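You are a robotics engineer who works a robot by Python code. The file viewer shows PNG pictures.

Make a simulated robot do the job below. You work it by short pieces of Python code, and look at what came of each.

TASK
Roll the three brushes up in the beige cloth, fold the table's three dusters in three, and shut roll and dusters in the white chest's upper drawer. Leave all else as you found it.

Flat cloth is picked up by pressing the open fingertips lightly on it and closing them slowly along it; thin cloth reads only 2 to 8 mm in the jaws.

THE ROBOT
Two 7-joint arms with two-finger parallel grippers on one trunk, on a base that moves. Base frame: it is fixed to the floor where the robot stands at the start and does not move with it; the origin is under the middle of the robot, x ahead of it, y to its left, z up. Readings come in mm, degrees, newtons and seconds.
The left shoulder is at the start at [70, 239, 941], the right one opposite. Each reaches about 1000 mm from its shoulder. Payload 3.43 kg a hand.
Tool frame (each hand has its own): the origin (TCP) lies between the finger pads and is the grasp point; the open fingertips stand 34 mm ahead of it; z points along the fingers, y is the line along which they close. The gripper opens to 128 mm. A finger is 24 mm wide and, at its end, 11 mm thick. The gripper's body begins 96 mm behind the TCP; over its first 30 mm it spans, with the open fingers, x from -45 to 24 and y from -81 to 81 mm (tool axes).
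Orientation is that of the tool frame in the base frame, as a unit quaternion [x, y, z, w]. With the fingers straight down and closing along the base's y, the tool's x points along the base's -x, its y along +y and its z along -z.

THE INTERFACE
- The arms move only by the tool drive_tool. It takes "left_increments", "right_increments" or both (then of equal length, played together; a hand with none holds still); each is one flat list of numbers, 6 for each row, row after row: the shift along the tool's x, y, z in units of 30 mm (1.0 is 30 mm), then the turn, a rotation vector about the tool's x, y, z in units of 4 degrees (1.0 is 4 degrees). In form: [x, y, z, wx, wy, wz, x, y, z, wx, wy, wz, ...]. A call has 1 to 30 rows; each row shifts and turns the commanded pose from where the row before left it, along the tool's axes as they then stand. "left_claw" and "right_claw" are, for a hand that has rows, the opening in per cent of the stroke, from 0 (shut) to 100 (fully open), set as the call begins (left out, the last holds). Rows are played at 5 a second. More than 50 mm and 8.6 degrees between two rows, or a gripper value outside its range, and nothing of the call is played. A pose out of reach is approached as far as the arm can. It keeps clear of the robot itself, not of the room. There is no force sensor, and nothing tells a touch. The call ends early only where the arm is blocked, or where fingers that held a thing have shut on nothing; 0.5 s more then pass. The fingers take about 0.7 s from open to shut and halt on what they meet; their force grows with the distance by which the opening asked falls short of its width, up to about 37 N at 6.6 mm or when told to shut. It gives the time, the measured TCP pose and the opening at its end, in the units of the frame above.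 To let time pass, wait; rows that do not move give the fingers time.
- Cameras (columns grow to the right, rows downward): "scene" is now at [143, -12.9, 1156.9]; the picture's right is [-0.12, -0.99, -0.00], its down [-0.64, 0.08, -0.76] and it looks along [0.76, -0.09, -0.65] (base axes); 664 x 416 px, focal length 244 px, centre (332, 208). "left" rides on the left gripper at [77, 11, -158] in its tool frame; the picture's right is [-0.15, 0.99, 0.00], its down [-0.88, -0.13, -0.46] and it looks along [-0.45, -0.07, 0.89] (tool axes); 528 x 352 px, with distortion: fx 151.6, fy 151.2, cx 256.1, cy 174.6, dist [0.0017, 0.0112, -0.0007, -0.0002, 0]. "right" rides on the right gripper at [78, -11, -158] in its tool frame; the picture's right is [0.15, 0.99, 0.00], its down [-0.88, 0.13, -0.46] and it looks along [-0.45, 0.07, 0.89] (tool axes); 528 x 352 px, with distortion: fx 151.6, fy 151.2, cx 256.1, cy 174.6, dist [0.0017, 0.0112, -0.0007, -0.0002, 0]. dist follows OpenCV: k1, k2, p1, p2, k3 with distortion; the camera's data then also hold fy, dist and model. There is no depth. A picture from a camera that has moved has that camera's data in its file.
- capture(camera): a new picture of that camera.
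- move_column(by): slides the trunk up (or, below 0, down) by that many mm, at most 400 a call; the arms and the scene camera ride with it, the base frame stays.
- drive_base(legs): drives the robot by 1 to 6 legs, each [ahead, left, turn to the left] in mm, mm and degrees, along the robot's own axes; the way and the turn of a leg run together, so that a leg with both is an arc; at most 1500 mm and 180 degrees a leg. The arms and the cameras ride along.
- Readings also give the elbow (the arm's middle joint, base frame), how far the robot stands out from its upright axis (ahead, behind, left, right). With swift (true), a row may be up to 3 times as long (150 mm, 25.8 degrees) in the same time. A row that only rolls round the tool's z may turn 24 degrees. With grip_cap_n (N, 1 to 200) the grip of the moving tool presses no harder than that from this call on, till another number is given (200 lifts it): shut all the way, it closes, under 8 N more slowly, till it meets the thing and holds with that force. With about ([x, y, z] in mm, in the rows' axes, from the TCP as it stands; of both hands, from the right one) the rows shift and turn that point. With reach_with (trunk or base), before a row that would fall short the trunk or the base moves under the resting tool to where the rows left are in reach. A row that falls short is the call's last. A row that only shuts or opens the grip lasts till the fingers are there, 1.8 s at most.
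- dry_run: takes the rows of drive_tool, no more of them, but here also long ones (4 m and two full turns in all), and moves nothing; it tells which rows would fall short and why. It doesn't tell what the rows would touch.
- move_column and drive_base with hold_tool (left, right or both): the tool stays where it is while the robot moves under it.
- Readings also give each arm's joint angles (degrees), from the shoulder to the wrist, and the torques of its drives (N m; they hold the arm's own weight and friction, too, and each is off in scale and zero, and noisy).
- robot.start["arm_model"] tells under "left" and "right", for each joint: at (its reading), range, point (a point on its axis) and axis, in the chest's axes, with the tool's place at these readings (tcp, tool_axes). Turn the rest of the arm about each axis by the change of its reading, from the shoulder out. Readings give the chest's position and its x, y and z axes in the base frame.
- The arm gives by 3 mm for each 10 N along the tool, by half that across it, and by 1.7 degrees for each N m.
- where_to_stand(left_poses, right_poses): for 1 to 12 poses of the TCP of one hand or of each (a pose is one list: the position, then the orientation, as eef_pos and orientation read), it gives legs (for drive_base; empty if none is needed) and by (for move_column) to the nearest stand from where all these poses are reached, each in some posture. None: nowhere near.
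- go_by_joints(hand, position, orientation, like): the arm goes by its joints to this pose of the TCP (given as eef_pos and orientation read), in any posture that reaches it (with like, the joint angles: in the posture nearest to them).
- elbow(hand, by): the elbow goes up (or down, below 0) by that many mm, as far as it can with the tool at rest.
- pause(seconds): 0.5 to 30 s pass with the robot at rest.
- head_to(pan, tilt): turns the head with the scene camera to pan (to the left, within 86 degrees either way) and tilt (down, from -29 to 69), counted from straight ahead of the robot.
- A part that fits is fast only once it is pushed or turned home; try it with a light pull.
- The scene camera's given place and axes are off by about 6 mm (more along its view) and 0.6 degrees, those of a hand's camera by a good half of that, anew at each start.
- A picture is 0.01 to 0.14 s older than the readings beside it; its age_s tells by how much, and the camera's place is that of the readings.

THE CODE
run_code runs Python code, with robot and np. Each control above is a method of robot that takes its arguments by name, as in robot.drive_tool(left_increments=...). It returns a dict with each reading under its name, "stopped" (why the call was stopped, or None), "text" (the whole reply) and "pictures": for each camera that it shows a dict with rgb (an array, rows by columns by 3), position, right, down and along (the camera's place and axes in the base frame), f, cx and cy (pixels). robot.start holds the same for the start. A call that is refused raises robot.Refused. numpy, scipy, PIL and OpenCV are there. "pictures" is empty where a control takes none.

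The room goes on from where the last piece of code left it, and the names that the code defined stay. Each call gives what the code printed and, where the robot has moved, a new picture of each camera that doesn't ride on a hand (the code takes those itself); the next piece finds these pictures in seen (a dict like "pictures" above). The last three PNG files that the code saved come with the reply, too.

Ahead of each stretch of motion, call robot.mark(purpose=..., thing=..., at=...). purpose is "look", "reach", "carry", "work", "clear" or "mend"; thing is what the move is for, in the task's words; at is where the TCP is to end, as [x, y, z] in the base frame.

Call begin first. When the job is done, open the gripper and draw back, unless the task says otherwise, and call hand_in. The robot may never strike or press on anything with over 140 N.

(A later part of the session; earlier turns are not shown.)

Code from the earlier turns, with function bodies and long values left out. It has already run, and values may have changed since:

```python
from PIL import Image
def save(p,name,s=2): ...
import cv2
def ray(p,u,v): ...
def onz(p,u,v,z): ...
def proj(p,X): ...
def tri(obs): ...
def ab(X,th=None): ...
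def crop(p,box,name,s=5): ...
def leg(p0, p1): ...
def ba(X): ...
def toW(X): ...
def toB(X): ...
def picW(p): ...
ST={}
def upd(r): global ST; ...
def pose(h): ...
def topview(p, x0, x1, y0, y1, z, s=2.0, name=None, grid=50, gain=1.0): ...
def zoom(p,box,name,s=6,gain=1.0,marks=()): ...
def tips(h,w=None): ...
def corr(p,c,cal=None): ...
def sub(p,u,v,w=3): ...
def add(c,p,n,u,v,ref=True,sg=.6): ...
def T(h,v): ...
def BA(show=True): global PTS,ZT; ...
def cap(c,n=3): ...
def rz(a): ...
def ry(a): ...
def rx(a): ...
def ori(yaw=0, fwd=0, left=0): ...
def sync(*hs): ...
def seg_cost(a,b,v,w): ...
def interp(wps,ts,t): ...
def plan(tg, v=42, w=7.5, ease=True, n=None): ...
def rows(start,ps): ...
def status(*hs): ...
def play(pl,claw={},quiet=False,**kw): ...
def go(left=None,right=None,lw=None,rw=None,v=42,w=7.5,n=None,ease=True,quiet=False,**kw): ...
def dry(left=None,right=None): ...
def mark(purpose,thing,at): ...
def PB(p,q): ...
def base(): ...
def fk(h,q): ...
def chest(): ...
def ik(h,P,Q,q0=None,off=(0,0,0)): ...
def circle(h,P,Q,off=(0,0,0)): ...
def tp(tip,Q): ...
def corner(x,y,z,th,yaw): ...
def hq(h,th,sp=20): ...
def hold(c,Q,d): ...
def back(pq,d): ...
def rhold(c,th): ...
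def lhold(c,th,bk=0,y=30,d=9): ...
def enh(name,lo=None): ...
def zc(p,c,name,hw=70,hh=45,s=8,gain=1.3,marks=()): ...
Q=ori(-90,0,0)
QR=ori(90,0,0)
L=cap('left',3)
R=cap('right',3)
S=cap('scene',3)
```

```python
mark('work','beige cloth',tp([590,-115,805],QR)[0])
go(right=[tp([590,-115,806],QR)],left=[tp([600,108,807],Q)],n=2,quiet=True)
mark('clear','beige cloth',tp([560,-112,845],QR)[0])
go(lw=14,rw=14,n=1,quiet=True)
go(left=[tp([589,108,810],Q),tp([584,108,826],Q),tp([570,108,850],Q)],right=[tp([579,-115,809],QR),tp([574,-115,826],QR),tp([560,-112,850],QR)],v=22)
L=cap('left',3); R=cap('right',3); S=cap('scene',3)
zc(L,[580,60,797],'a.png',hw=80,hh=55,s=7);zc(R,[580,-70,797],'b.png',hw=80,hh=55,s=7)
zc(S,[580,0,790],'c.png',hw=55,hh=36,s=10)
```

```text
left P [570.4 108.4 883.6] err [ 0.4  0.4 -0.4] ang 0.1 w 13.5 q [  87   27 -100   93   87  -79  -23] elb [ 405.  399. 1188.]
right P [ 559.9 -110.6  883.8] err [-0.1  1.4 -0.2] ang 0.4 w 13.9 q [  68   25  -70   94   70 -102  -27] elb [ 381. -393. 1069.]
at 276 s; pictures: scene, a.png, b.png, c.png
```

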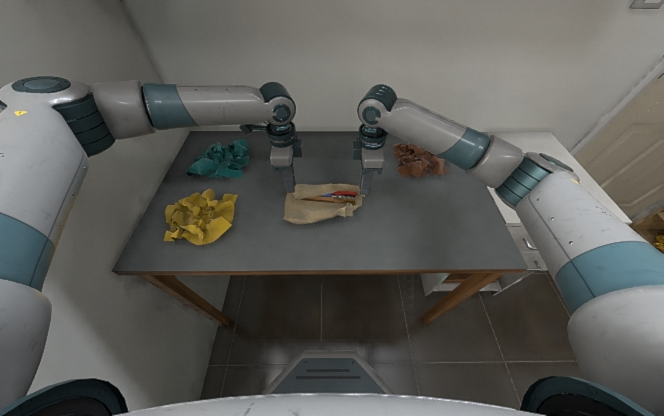

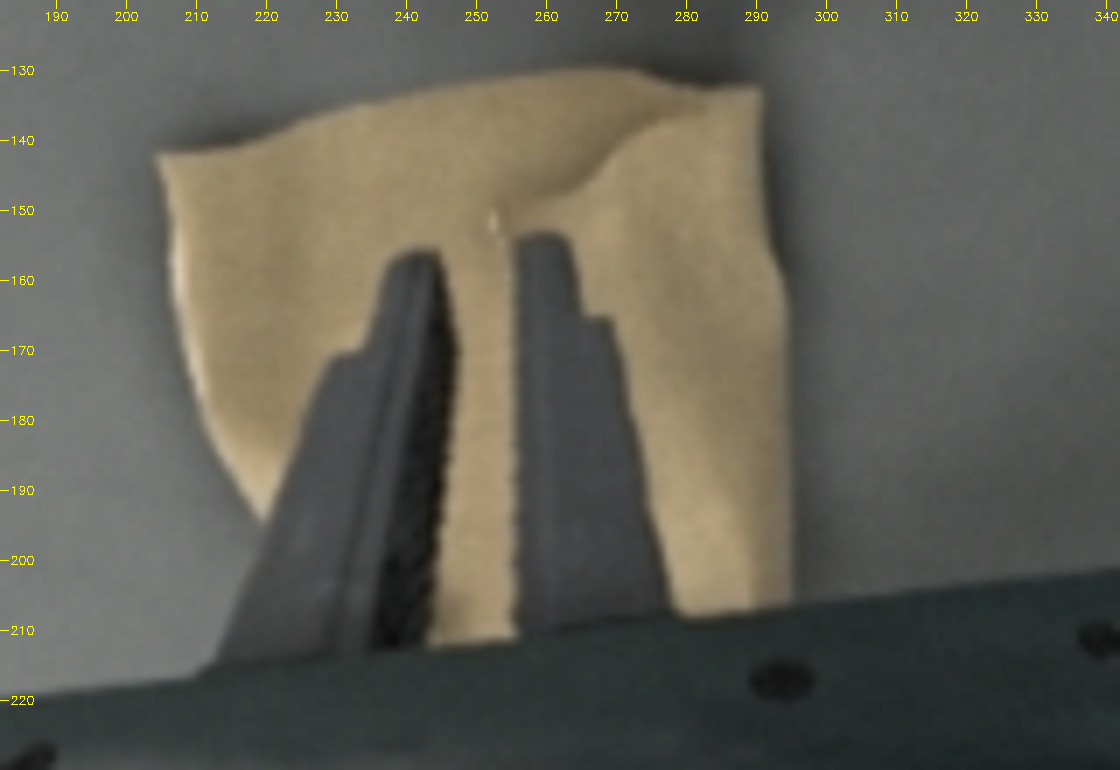

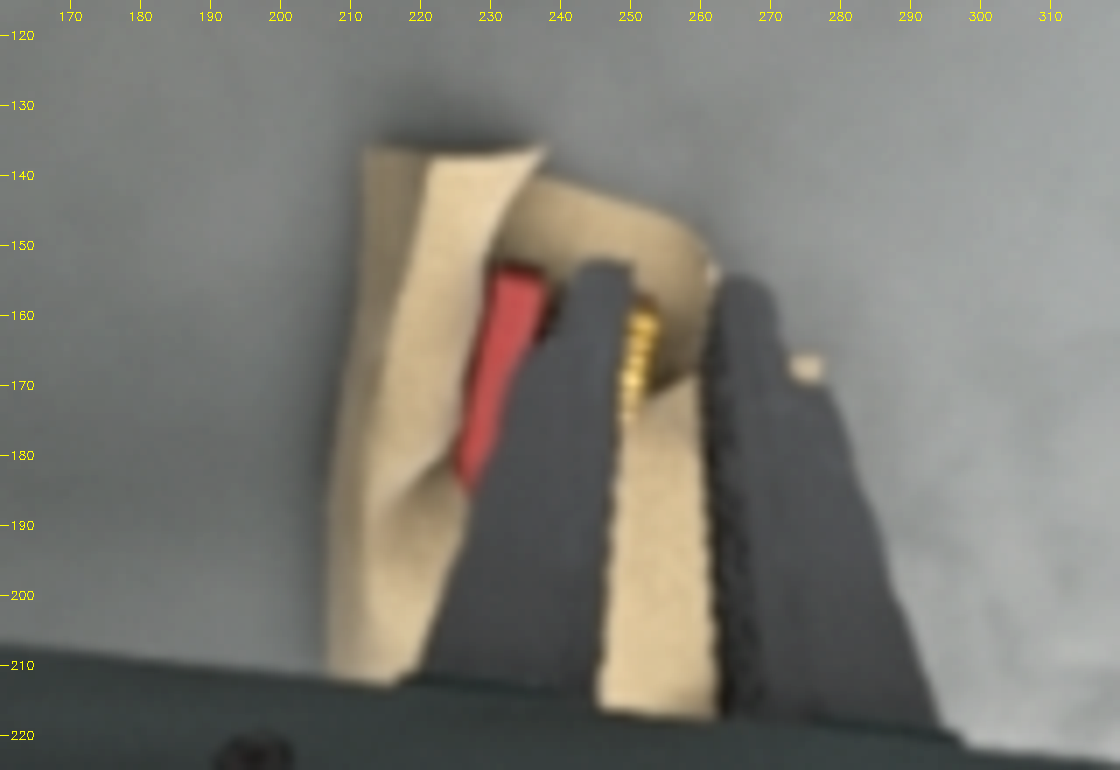

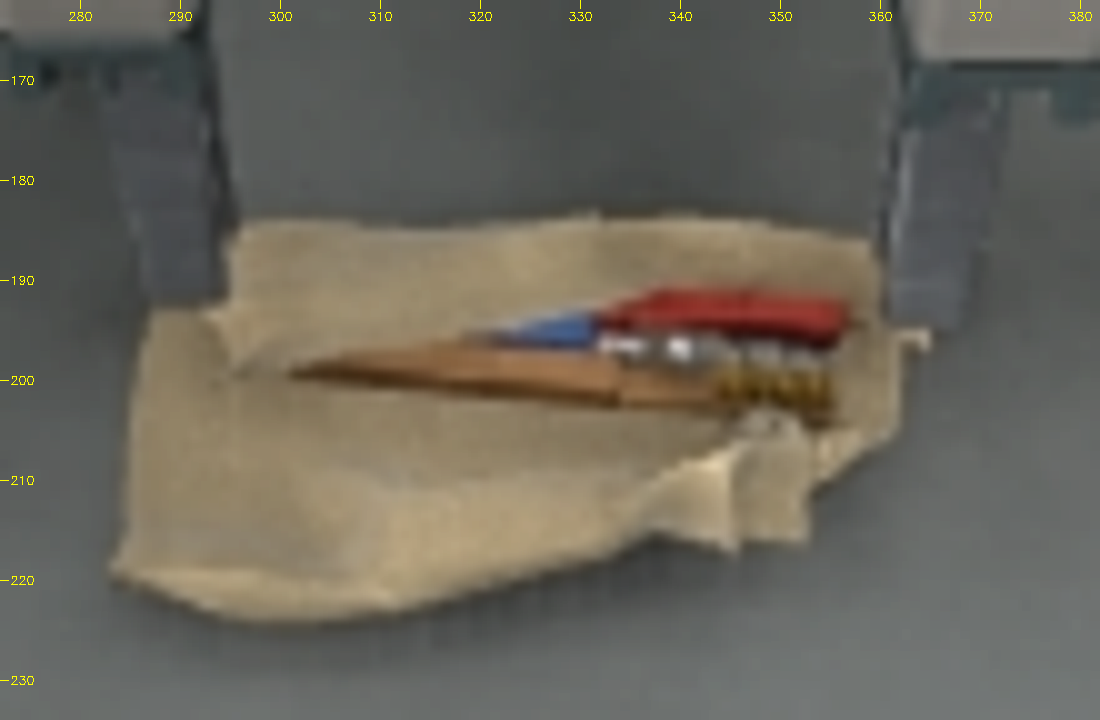

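```python
print(tri([(R,237.5,136),(S,365,196)]))
print(onz(R,237.5,136,795),onz(R,212,136.5,790),onz(R,230,153,796),onz(R,238,153.5,796))
topview(R,500,700,-170,0,793,s=4.5,name='a.png',gain=1.1);topview(L,460,700,-10,170,793,s=4,name='b.png',gain=1.3);topview(S,440,720,-170,170,790,s=3,name='c.png',gain=1.2);None
```

```text
(array([ 591.8, -125.3,  785.4]), [array([-0.2,  0.3]), array([0.1, 0.1])])
[ 590.8 -128.1  795. ] [ 631.6 -120.2  790. ] [600.5 -98.7 796. ] [587.3 -99.7 796. ]
at 276 s; pictures: a.png, b.png, c.png
```

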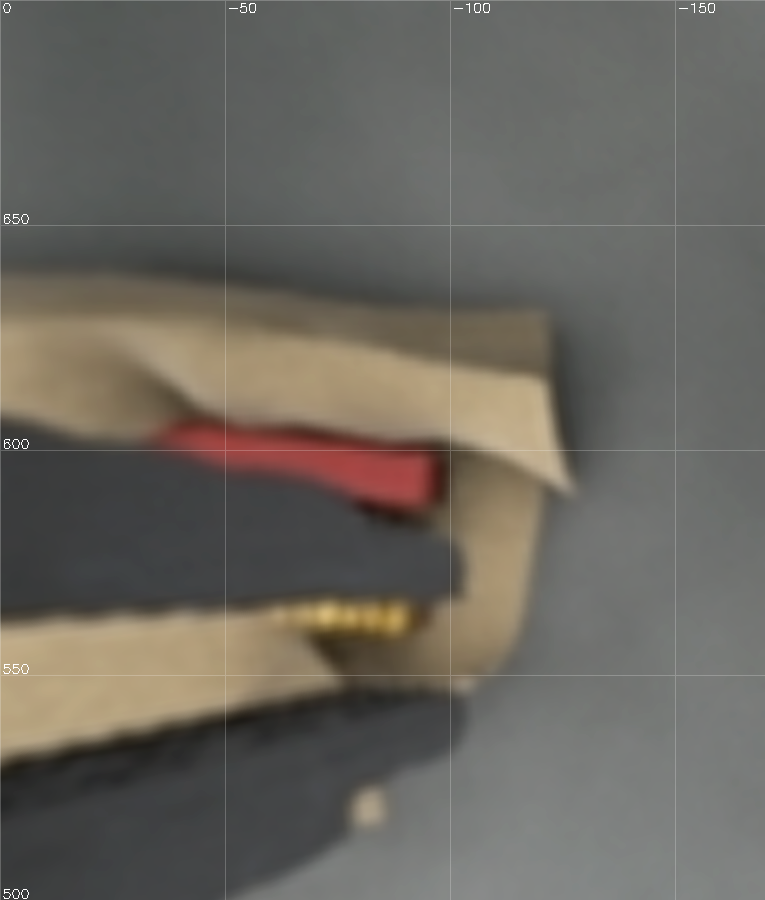

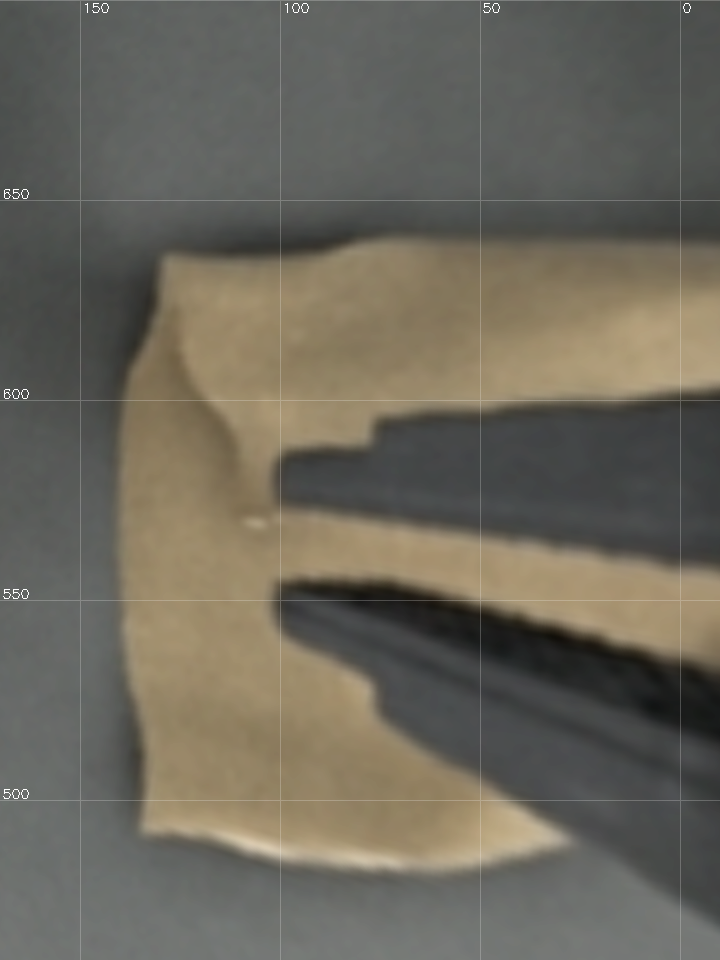

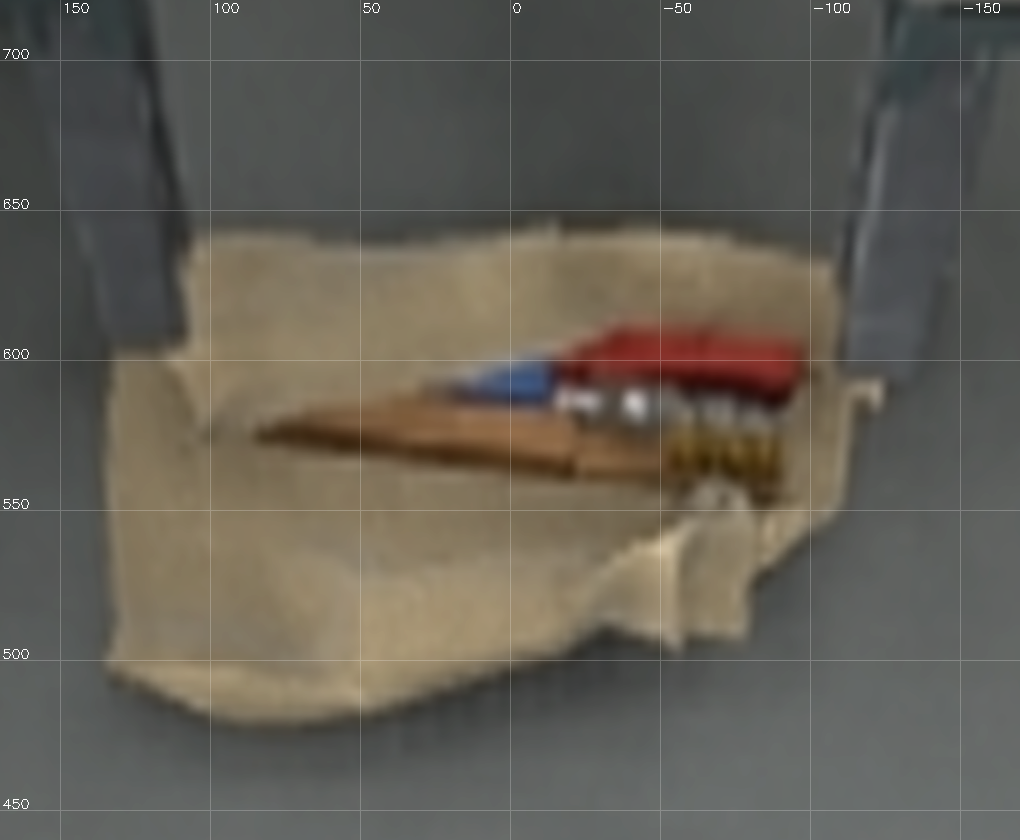

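```python
mark('reach','beige cloth',corner(455,105,803,55,-180)[0])
go(left=[tp([500,110,850],ori(-135,25,0)),corner(452,105,803,55,-180)],right=[tp([500,-100,850],ori(135,25,0)),corner(462,-68,803,55,180)],lw=50,rw=50,w=8.4)
L=cap('left',3); R=cap('right',3)
zc(L,[520,20,790],'a.png',hw=130,hh=55,s=5);zc(R,[520,10,790],'b.png',hw=130,hh=55,s=5)
```

```text
left P [430.8 105.2 832.3] err [-0.3  0.2 -0. ] ang 0.2 w 50.5 q [  82   17 -136  136    7 -105  -44] elb [ 417.  342. 1128.]
right P [440.5 -67.2 832.7] err [-0.5  0.8  0.4] ang 0.3 w 49.9 q [  69   20 -118  132    3 -107  -63] elb [ 385. -364. 1052.]
at 280 s; pictures: scene, a.png, b.png
```

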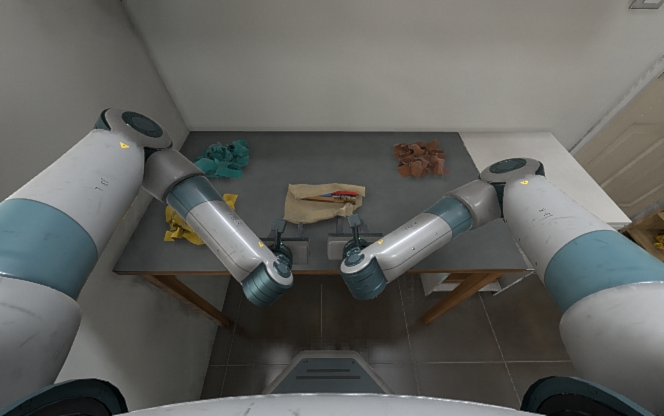

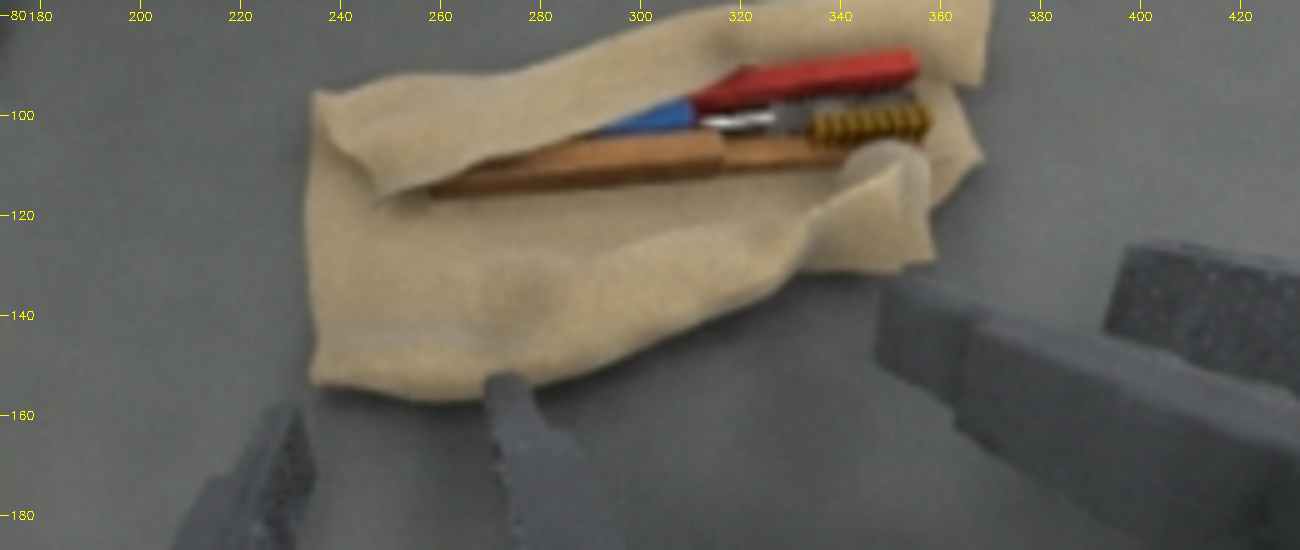

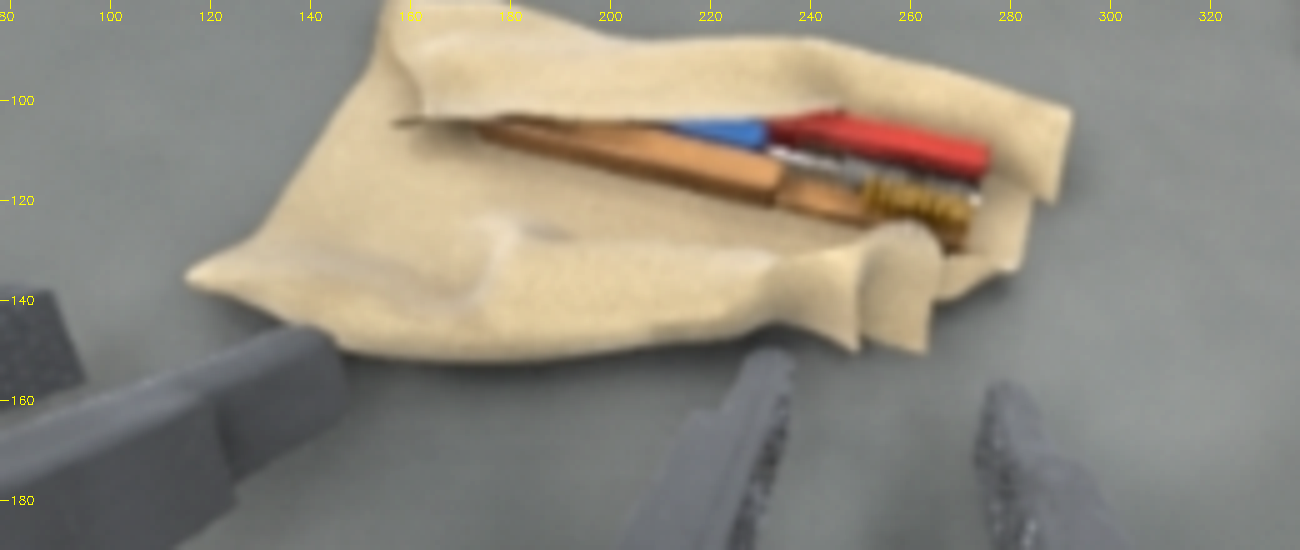

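```python
for nm,l,r in [('corner',(358.5,129),(263.5,150)),('pleat tip',(351,131),(249.5,150)),('pleat top',(351,110),(251,130)),('arch top',(351,105),(260,124)),('side',(368.5,109),(281.5,134)),('left tip',(234,153),(115,135.5)),('edge kink',(331,131),(232,144)),('wood head',(358,101),(272,125))]:
    print(nm,tri([(L,*l),(R,*r)]))
zoom(L,(315,90,385,145),'a.png',14,1.3);zoom(R,(220,110,295,165),'b.png',14,1.0)
```

```text
corner (array([523.6, -81.5, 770.5]), [array([0.1, 0.7]), array([ 0.1, -0.7])])
pleat tip (array([508.9, -57.3, 785.5]), [array([0.1, 1.1]), array([ 0.1, -1.1])])
pleat top (array([530.8, -55.6, 808.1]), [array([0.1, 1.6]), array([ 0.1, -1.6])])
arch top (array([555.9, -69.4, 797. ]), [array([0. , 0.6]), array([ 0.1, -0.6])])
side (array([ 563.3, -112.6,  774.1]), [array([0. , 0.7]), array([ 0.1, -0.7])])
left tip (array([497.4, 137.2, 788.9]), [array([0.1, 0.5]), array([-0. , -0.6])])
edge kink (array([516.4, -28.1, 784.4]), [array([0.1, 0.9]), array([ 0. , -0.9])])
wood head (array([572. , -91.9, 786.2]), [array([0. , 1.7]), array([ 0.2, -1.7])])
at 280 s; pictures: a.png, b.png
```

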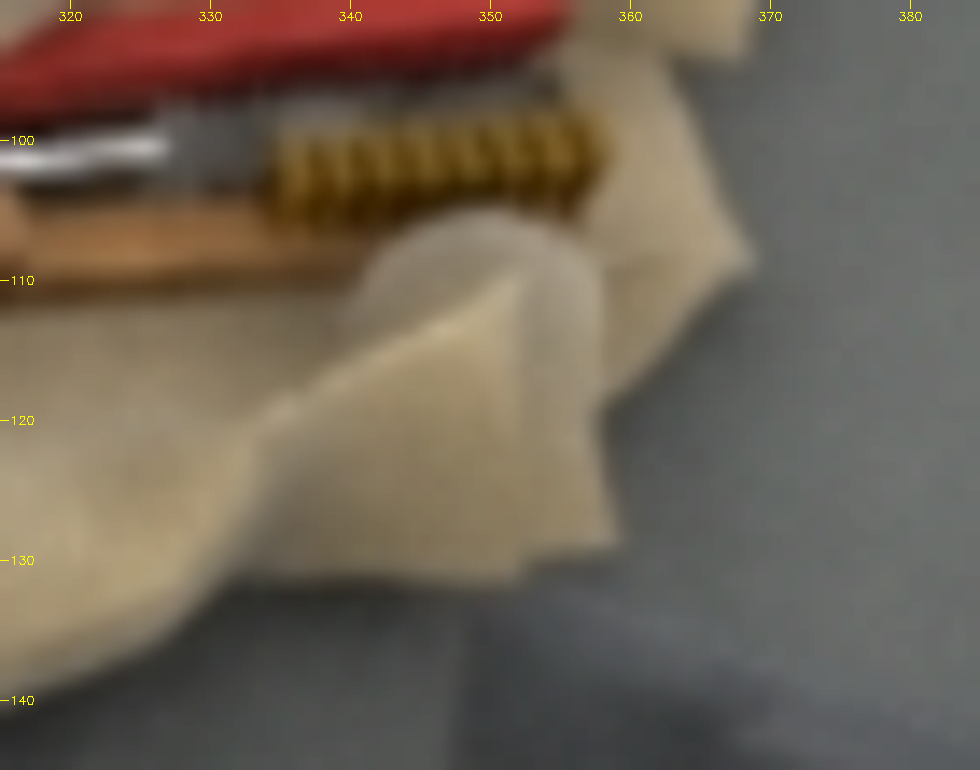

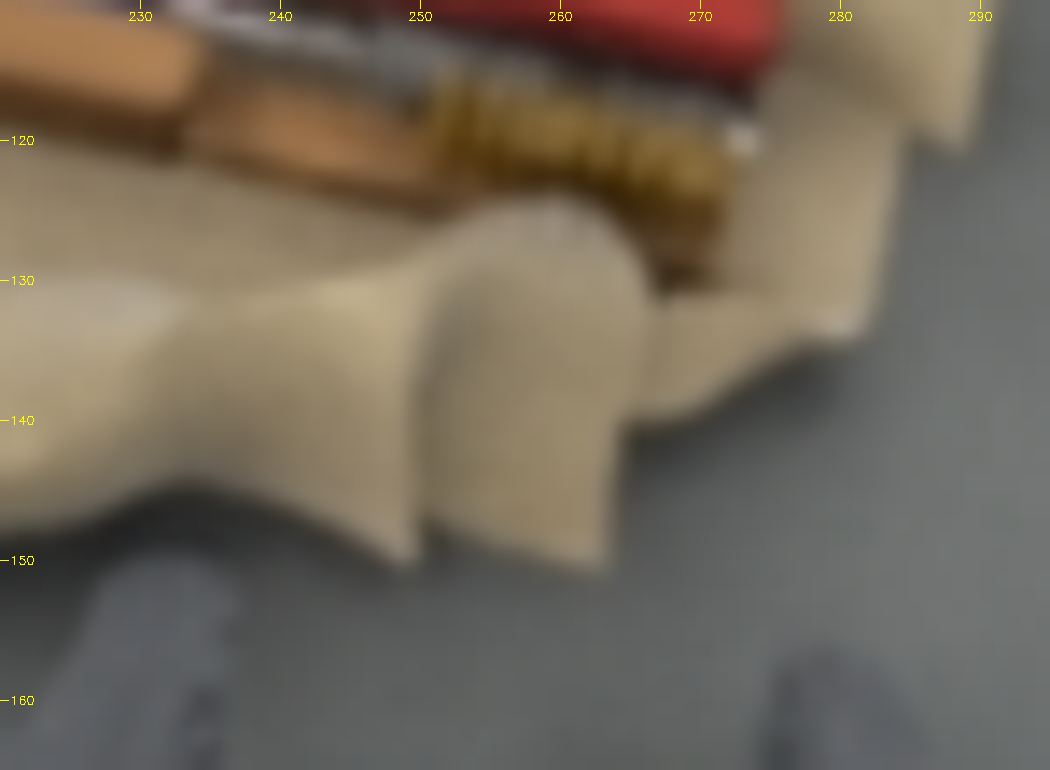

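```python
mark('reach','beige cloth',corner(519,-67,781,55,180)[0])
go(right=[corner(500,-67,788,55,180),corner(519,-67,781,55,180)],rw=48,v=25)
mark('work','beige cloth',corner(478,-86,830,55,180)[0])
go(rw=24,n=2,grip_cap_n=15,quiet=True);go(rw=0,n=3,grip_cap_n=25)
if ST['right_grip_width']>1:
    go(right=[corner(505,-74,808,55,180),corner(480,-86,832,55,180)],v=22)
L=cap('left',3); R=cap('right',3)
zc(L,[520,20,790],'a.png',hw=130,hh=60,s=5);zc(R,[520,10,790],'b.png',hw=130,hh=60,s=5)
```

```text
right P [497.4 -66.3 810.4] err [-0.6  0.7  0.1] ang 0.3 w 46.9 q [  71   21 -118  123    5  -96  -64] elb [ 387. -372. 1065.]
right P [497.6 -66.1 811.1] err [-0.4  0.9  0.8] ang 0.5 w 1.9 q [  71   21 -118  123    5  -96  -64] elb [ 388. -373. 1067.]
right P [459.2 -85.4 861.9] err [0.1 0.6 0.6] ang 0.5 w 1.9 q [  74   24 -116  134    7 -104  -64] elb [ 388. -389. 1084.]
at 286 s; pictures: scene, a.png, b.png
```

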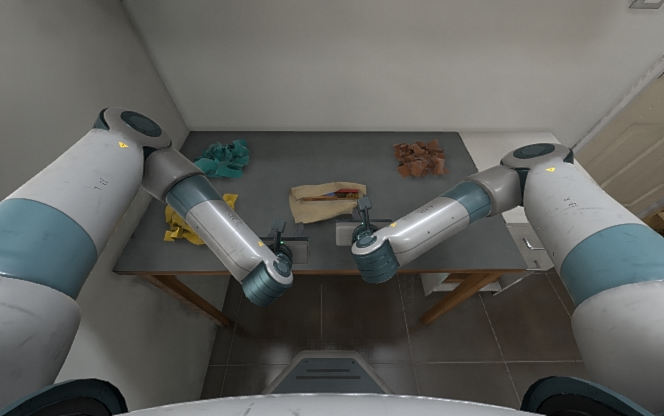

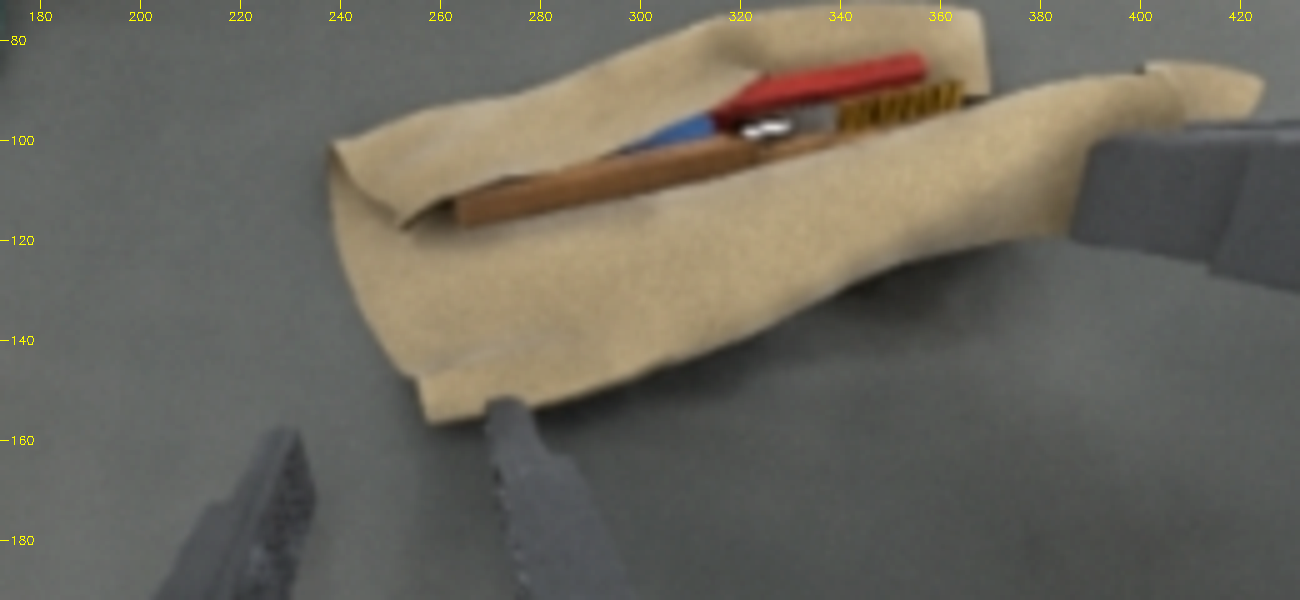

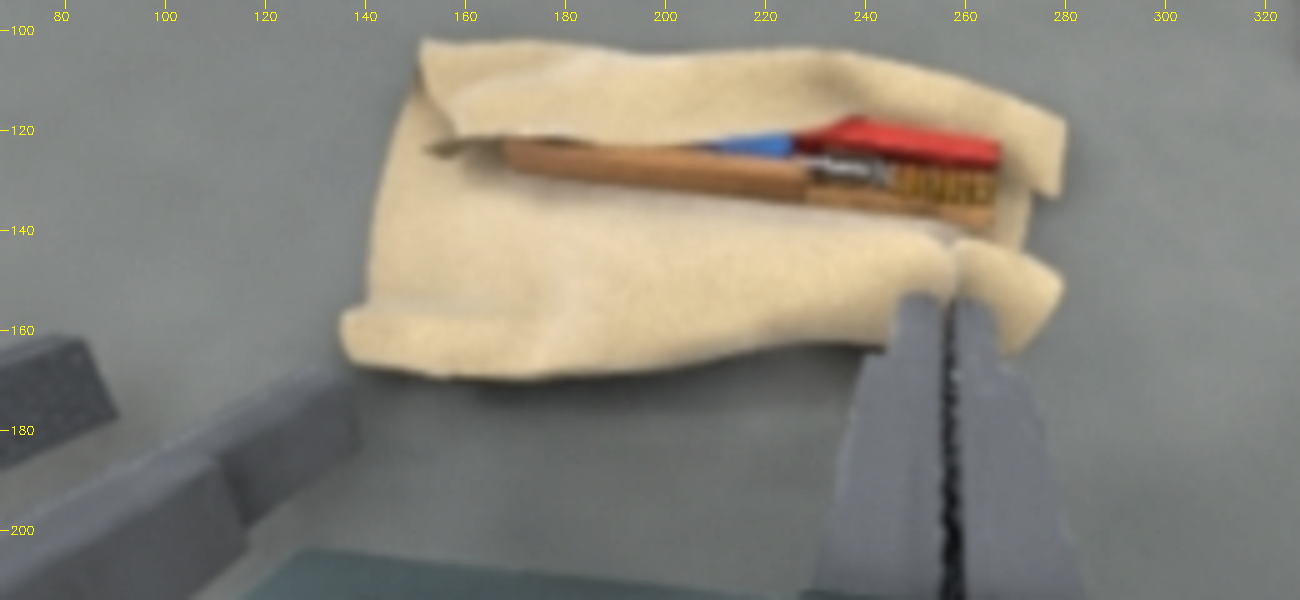

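```python
for nm,l,r in [('tunnel end near',(257.5,156),(137,165.5)),('tunnel end top',(256,148),(135.5,158)),('side',(254,147),(140.5,155))]:
    print(nm,tri([(L,*l),(R,*r)]))
topview(L,440,660,-60,170,788,s=4,name='a.png',gain=1.3);topview(R,440,660,-60,170,788,s=4,name='b.png',gain=1.0);None
```

```text
tunnel end near (array([490. ,  99.2, 781.2]), [array([0.2, 0.6]), array([-0.1, -0.7])])
tunnel end top (array([498.3,  99.6, 791.4]), [array([0.4, 1. ]), array([-0.3, -1.1])])
side (array([511. , 103.6, 779.5]), [array([0.2, 0.6]), array([-0.2, -0.7])])
at 286 s; pictures: a.png, b.png
```

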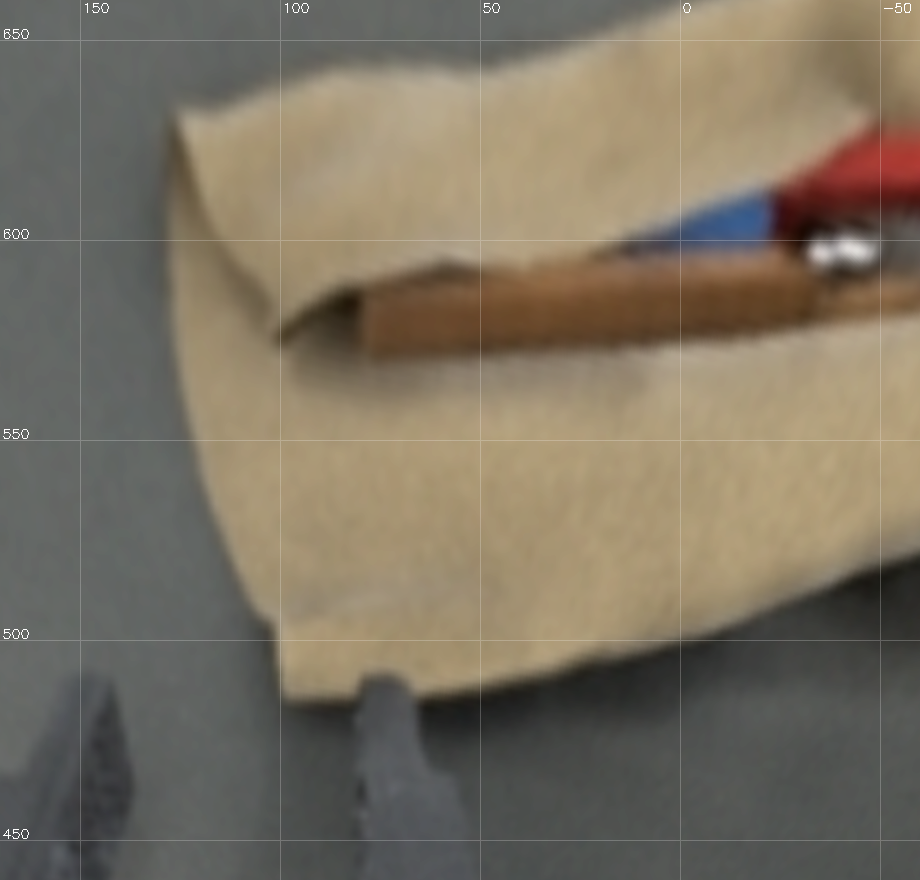

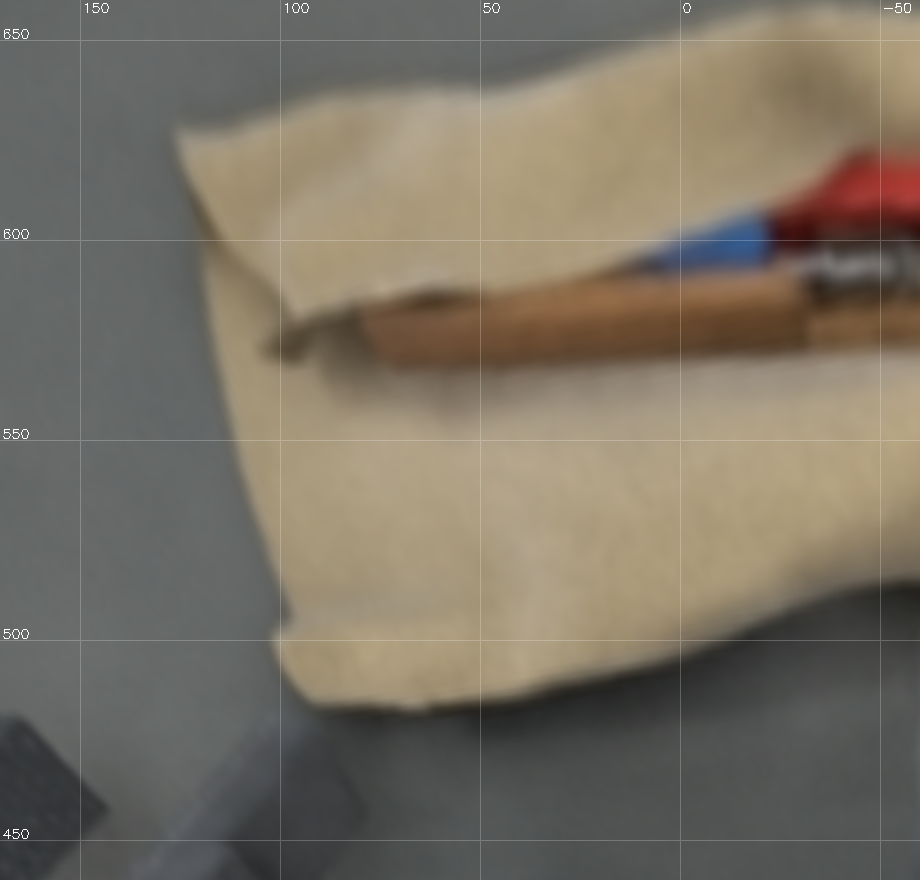

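```python
L=cap('left',8); R=cap('right',8)
def zen(p,box,name,s=12,lo=None):
    x0,y0,x1,y1=[int(v) for v in box]
    im=p['rgb'][y0:y1,x0:x1].astype(np.float32)
    im=cv2.resize(im,None,fx=s,fy=s,interpolation=cv2.INTER_CUBIC)
    bl=cv2.GaussianBlur(im,(0,0),s*2.0)
    im=im+1.2*(im-bl)
    a,b=np.percentile(im,1),np.percentile(im,99.7)
    im=np.clip((im-a)/(b-a)*255,0,255).astype(np.uint8)
    for g in range((x0//10+1)*10,x1,10):cv2.putText(im,str(g),((g-x0)*s-12,14),0,.4,(255,255,0),1);cv2.line(im,((g-x0)*s,16),((g-x0)*s,24),(255,255,0),1)
    for g in range((y0//10+1)*10,y1,10):cv2.putText(im,str(g),(10,(g-y0)*s+4),0,.4,(255,255,0),1);cv2.line(im,(0,(g-y0)*s),(8,(g-y0)*s),(255,255,0),1)
    Image.fromarray(im).save(name)
zen(L,(240,115,360,170),'a.png',10);zen(R,(125,135,250,185),'b.png',10)
```

```text
at 286 s; pictures: a.png, b.png
```

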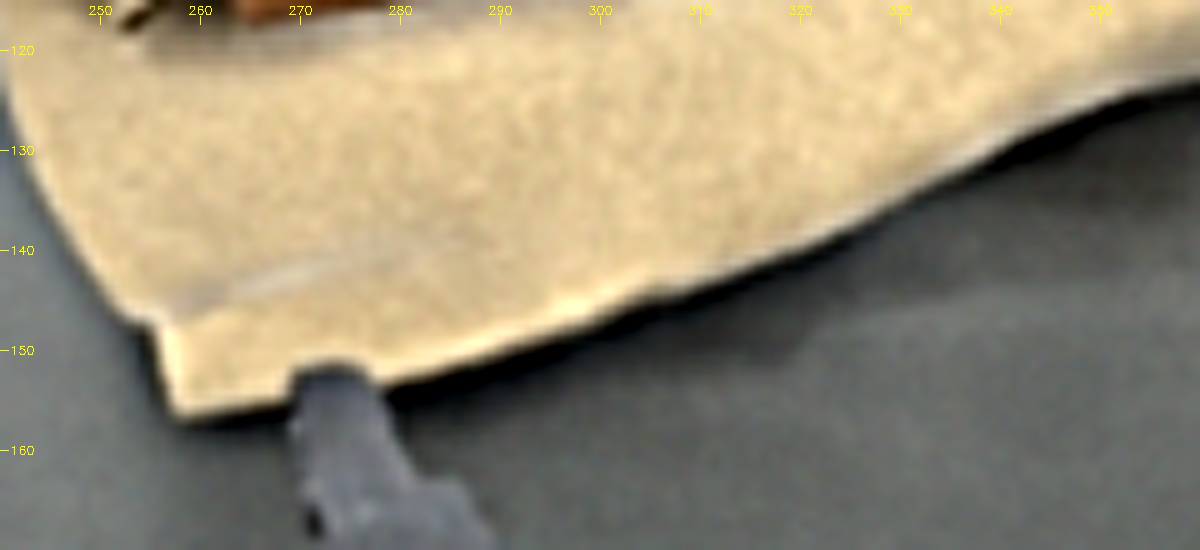

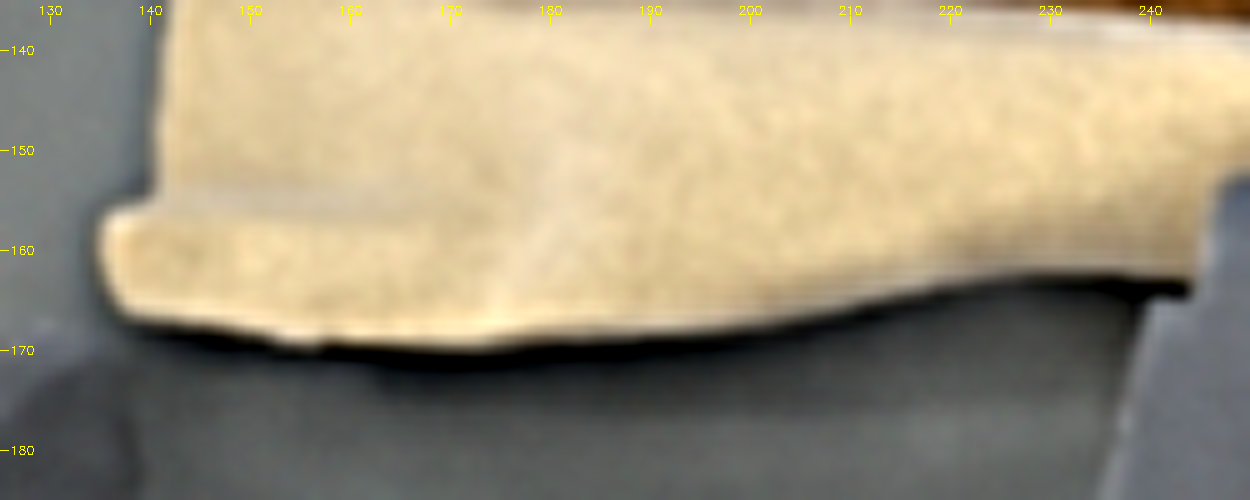

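```python
mark('reach','beige cloth',corner(502,69,782,55,-180)[0])
go(left=[corner(490,69,802,55,-180),corner(502,69,781.5,55,-180)],right=[corner(486,-84,826,55,180),corner(490,-84,822,55,180)],lw=46,v=25)
mark('work','beige cloth',corner(500,85,826,55,-180)[0])
go(lw=24,n=2,grip_cap_n=15,quiet=True);go(lw=0,n=3,grip_cap_n=25)
if ST['left_grip_width']>1:
    go(left=[corner(500,76,808,53,-180),corner(503,84,836,48,-180)],right=[corner(495,-82,830,52,180),corner(503,-80,838,48,180)],v=22)
L=cap('left',3); R=cap('right',3);S=cap('scene',3)
zc(L,[540,0,800],'a.png',hw=130,hh=60,s=5);zc(R,[540,0,800],'b.png',hw=130,hh=60,s=5)
```

```text
left P [480.9  69.2 811.7] err [-0.1  0.2  0.9] ang 0.2 w 45.4 q [  80   16 -130  126    9  -98  -50] elb [ 416.  333. 1116.]
right P [468.7 -83.  851.9] err [-0.3  1.   0.6] ang 0.5 w 1.9 q [  73   24 -116  132    6 -102  -65] elb [ 387. -389. 1082.]
left P [480.9  68.1 811.5] err [-0.1 -0.9  0.7] ang 0.5 w 1.9 q [  79   16 -130  125    8  -98  -50] elb [ 415.  332. 1114.]
left P [485.4  83.9 867.5] err [-0.3 -0.1 -0.2] ang 0.2 w 1.9 q [  88   22 -124  132   21  -92  -55] elb [ 416.  369. 1176.]
right P [485.6 -79.  870.4] err [-0.1  1.   0.7] ang 0.3 w 1.9 q [  77   25 -111  131   19  -97  -68] elb [ 394. -397. 1111.]
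at 293 s; pictures: scene, a.png, b.png
```

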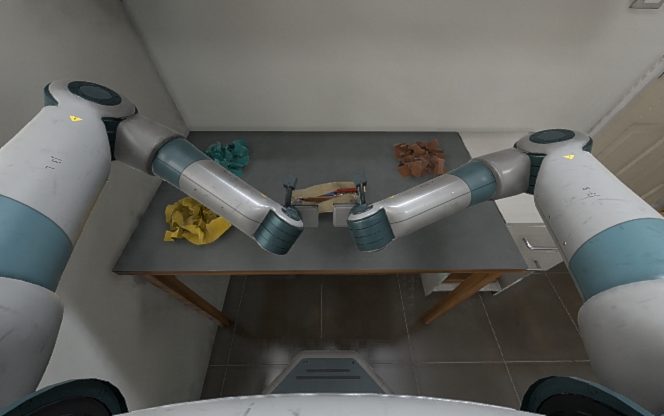

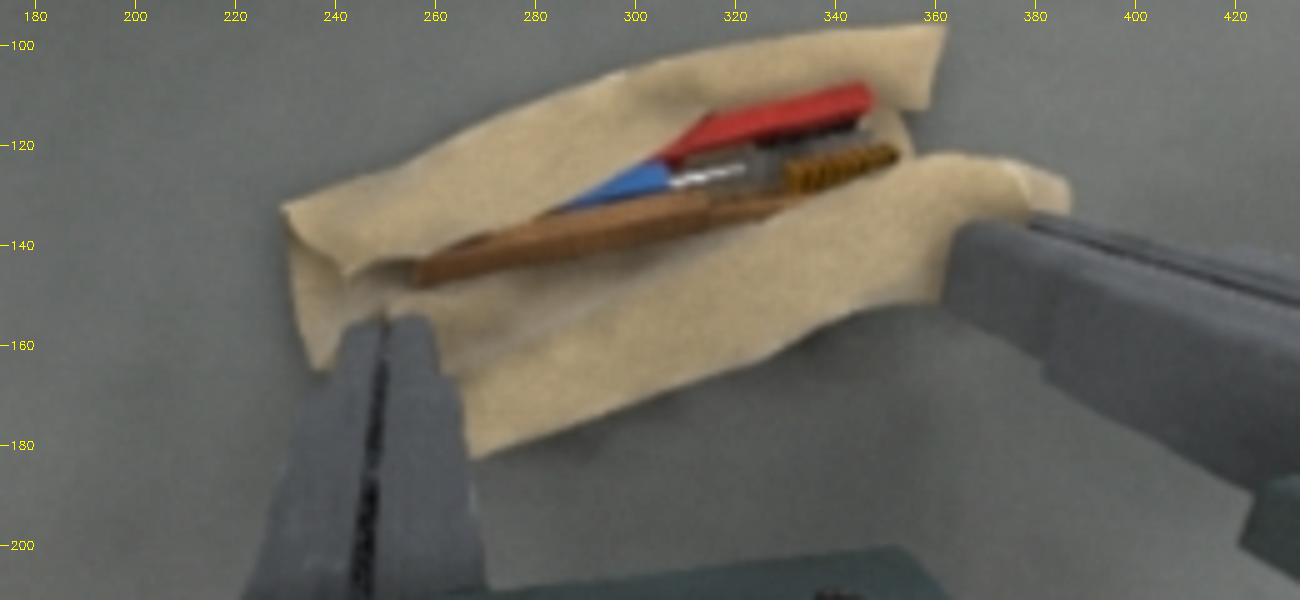

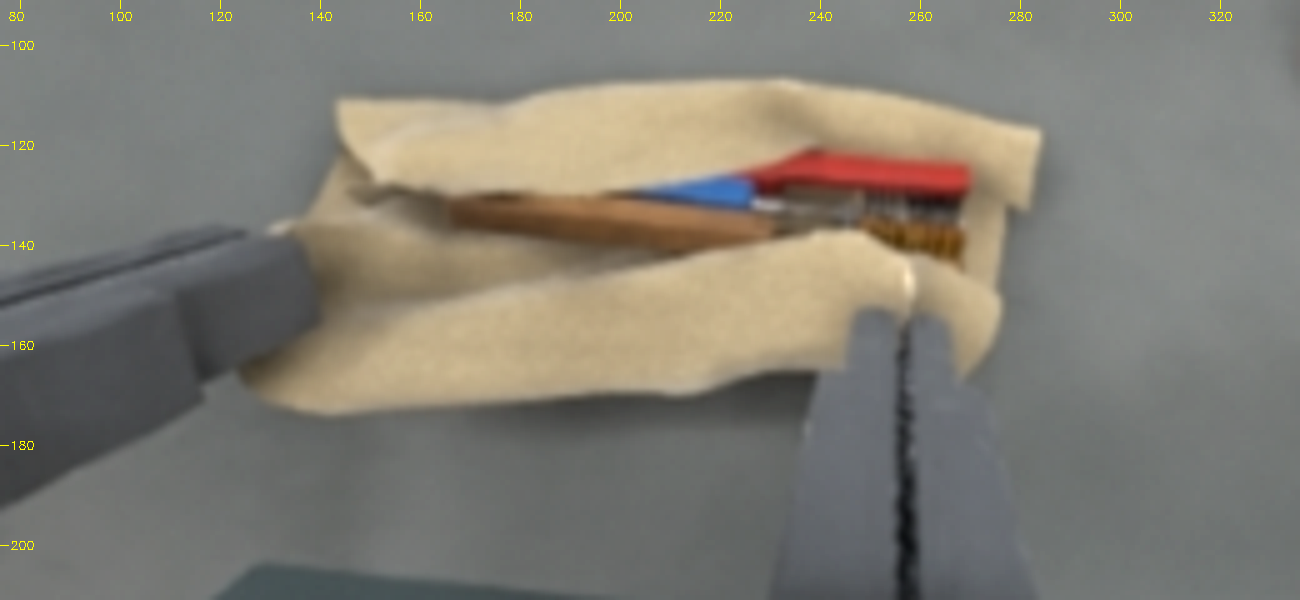

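```python
mark('work','beige cloth',corner(512,86,838,10,-180)[0])
go(left=[corner(512,86,836,10,-180)],right=[corner(510,-80,832,10,180)],v=25)
L=cap('left',3); R=cap('right',3);S=cap('scene',5)
zc(L,[510,20,810],'a.png',hw=130,hh=60,s=5);zc(R,[510,0,810],'b.png',hw=130,hh=60,s=5);zc(S,[540,0,800],'c.png',hw=55,hh=36,s=10)
```

```text
left P [517.9  86.4 870.8] err [-0.   0.4 -0.8] ang 0.4 w 1.9 q [  97   25 -117  110   77  -65  -91] elb [ 409.  389. 1246.]
right P [515.6 -78.1 868.2] err [-0.3  1.9  0.6] ang 0.4 w 1.9 q [ 84  26 -99 109  71 -79 -95] elb [ 401. -404. 1165.]
at 295 s; pictures: scene, a.png, b.png, c.png
```

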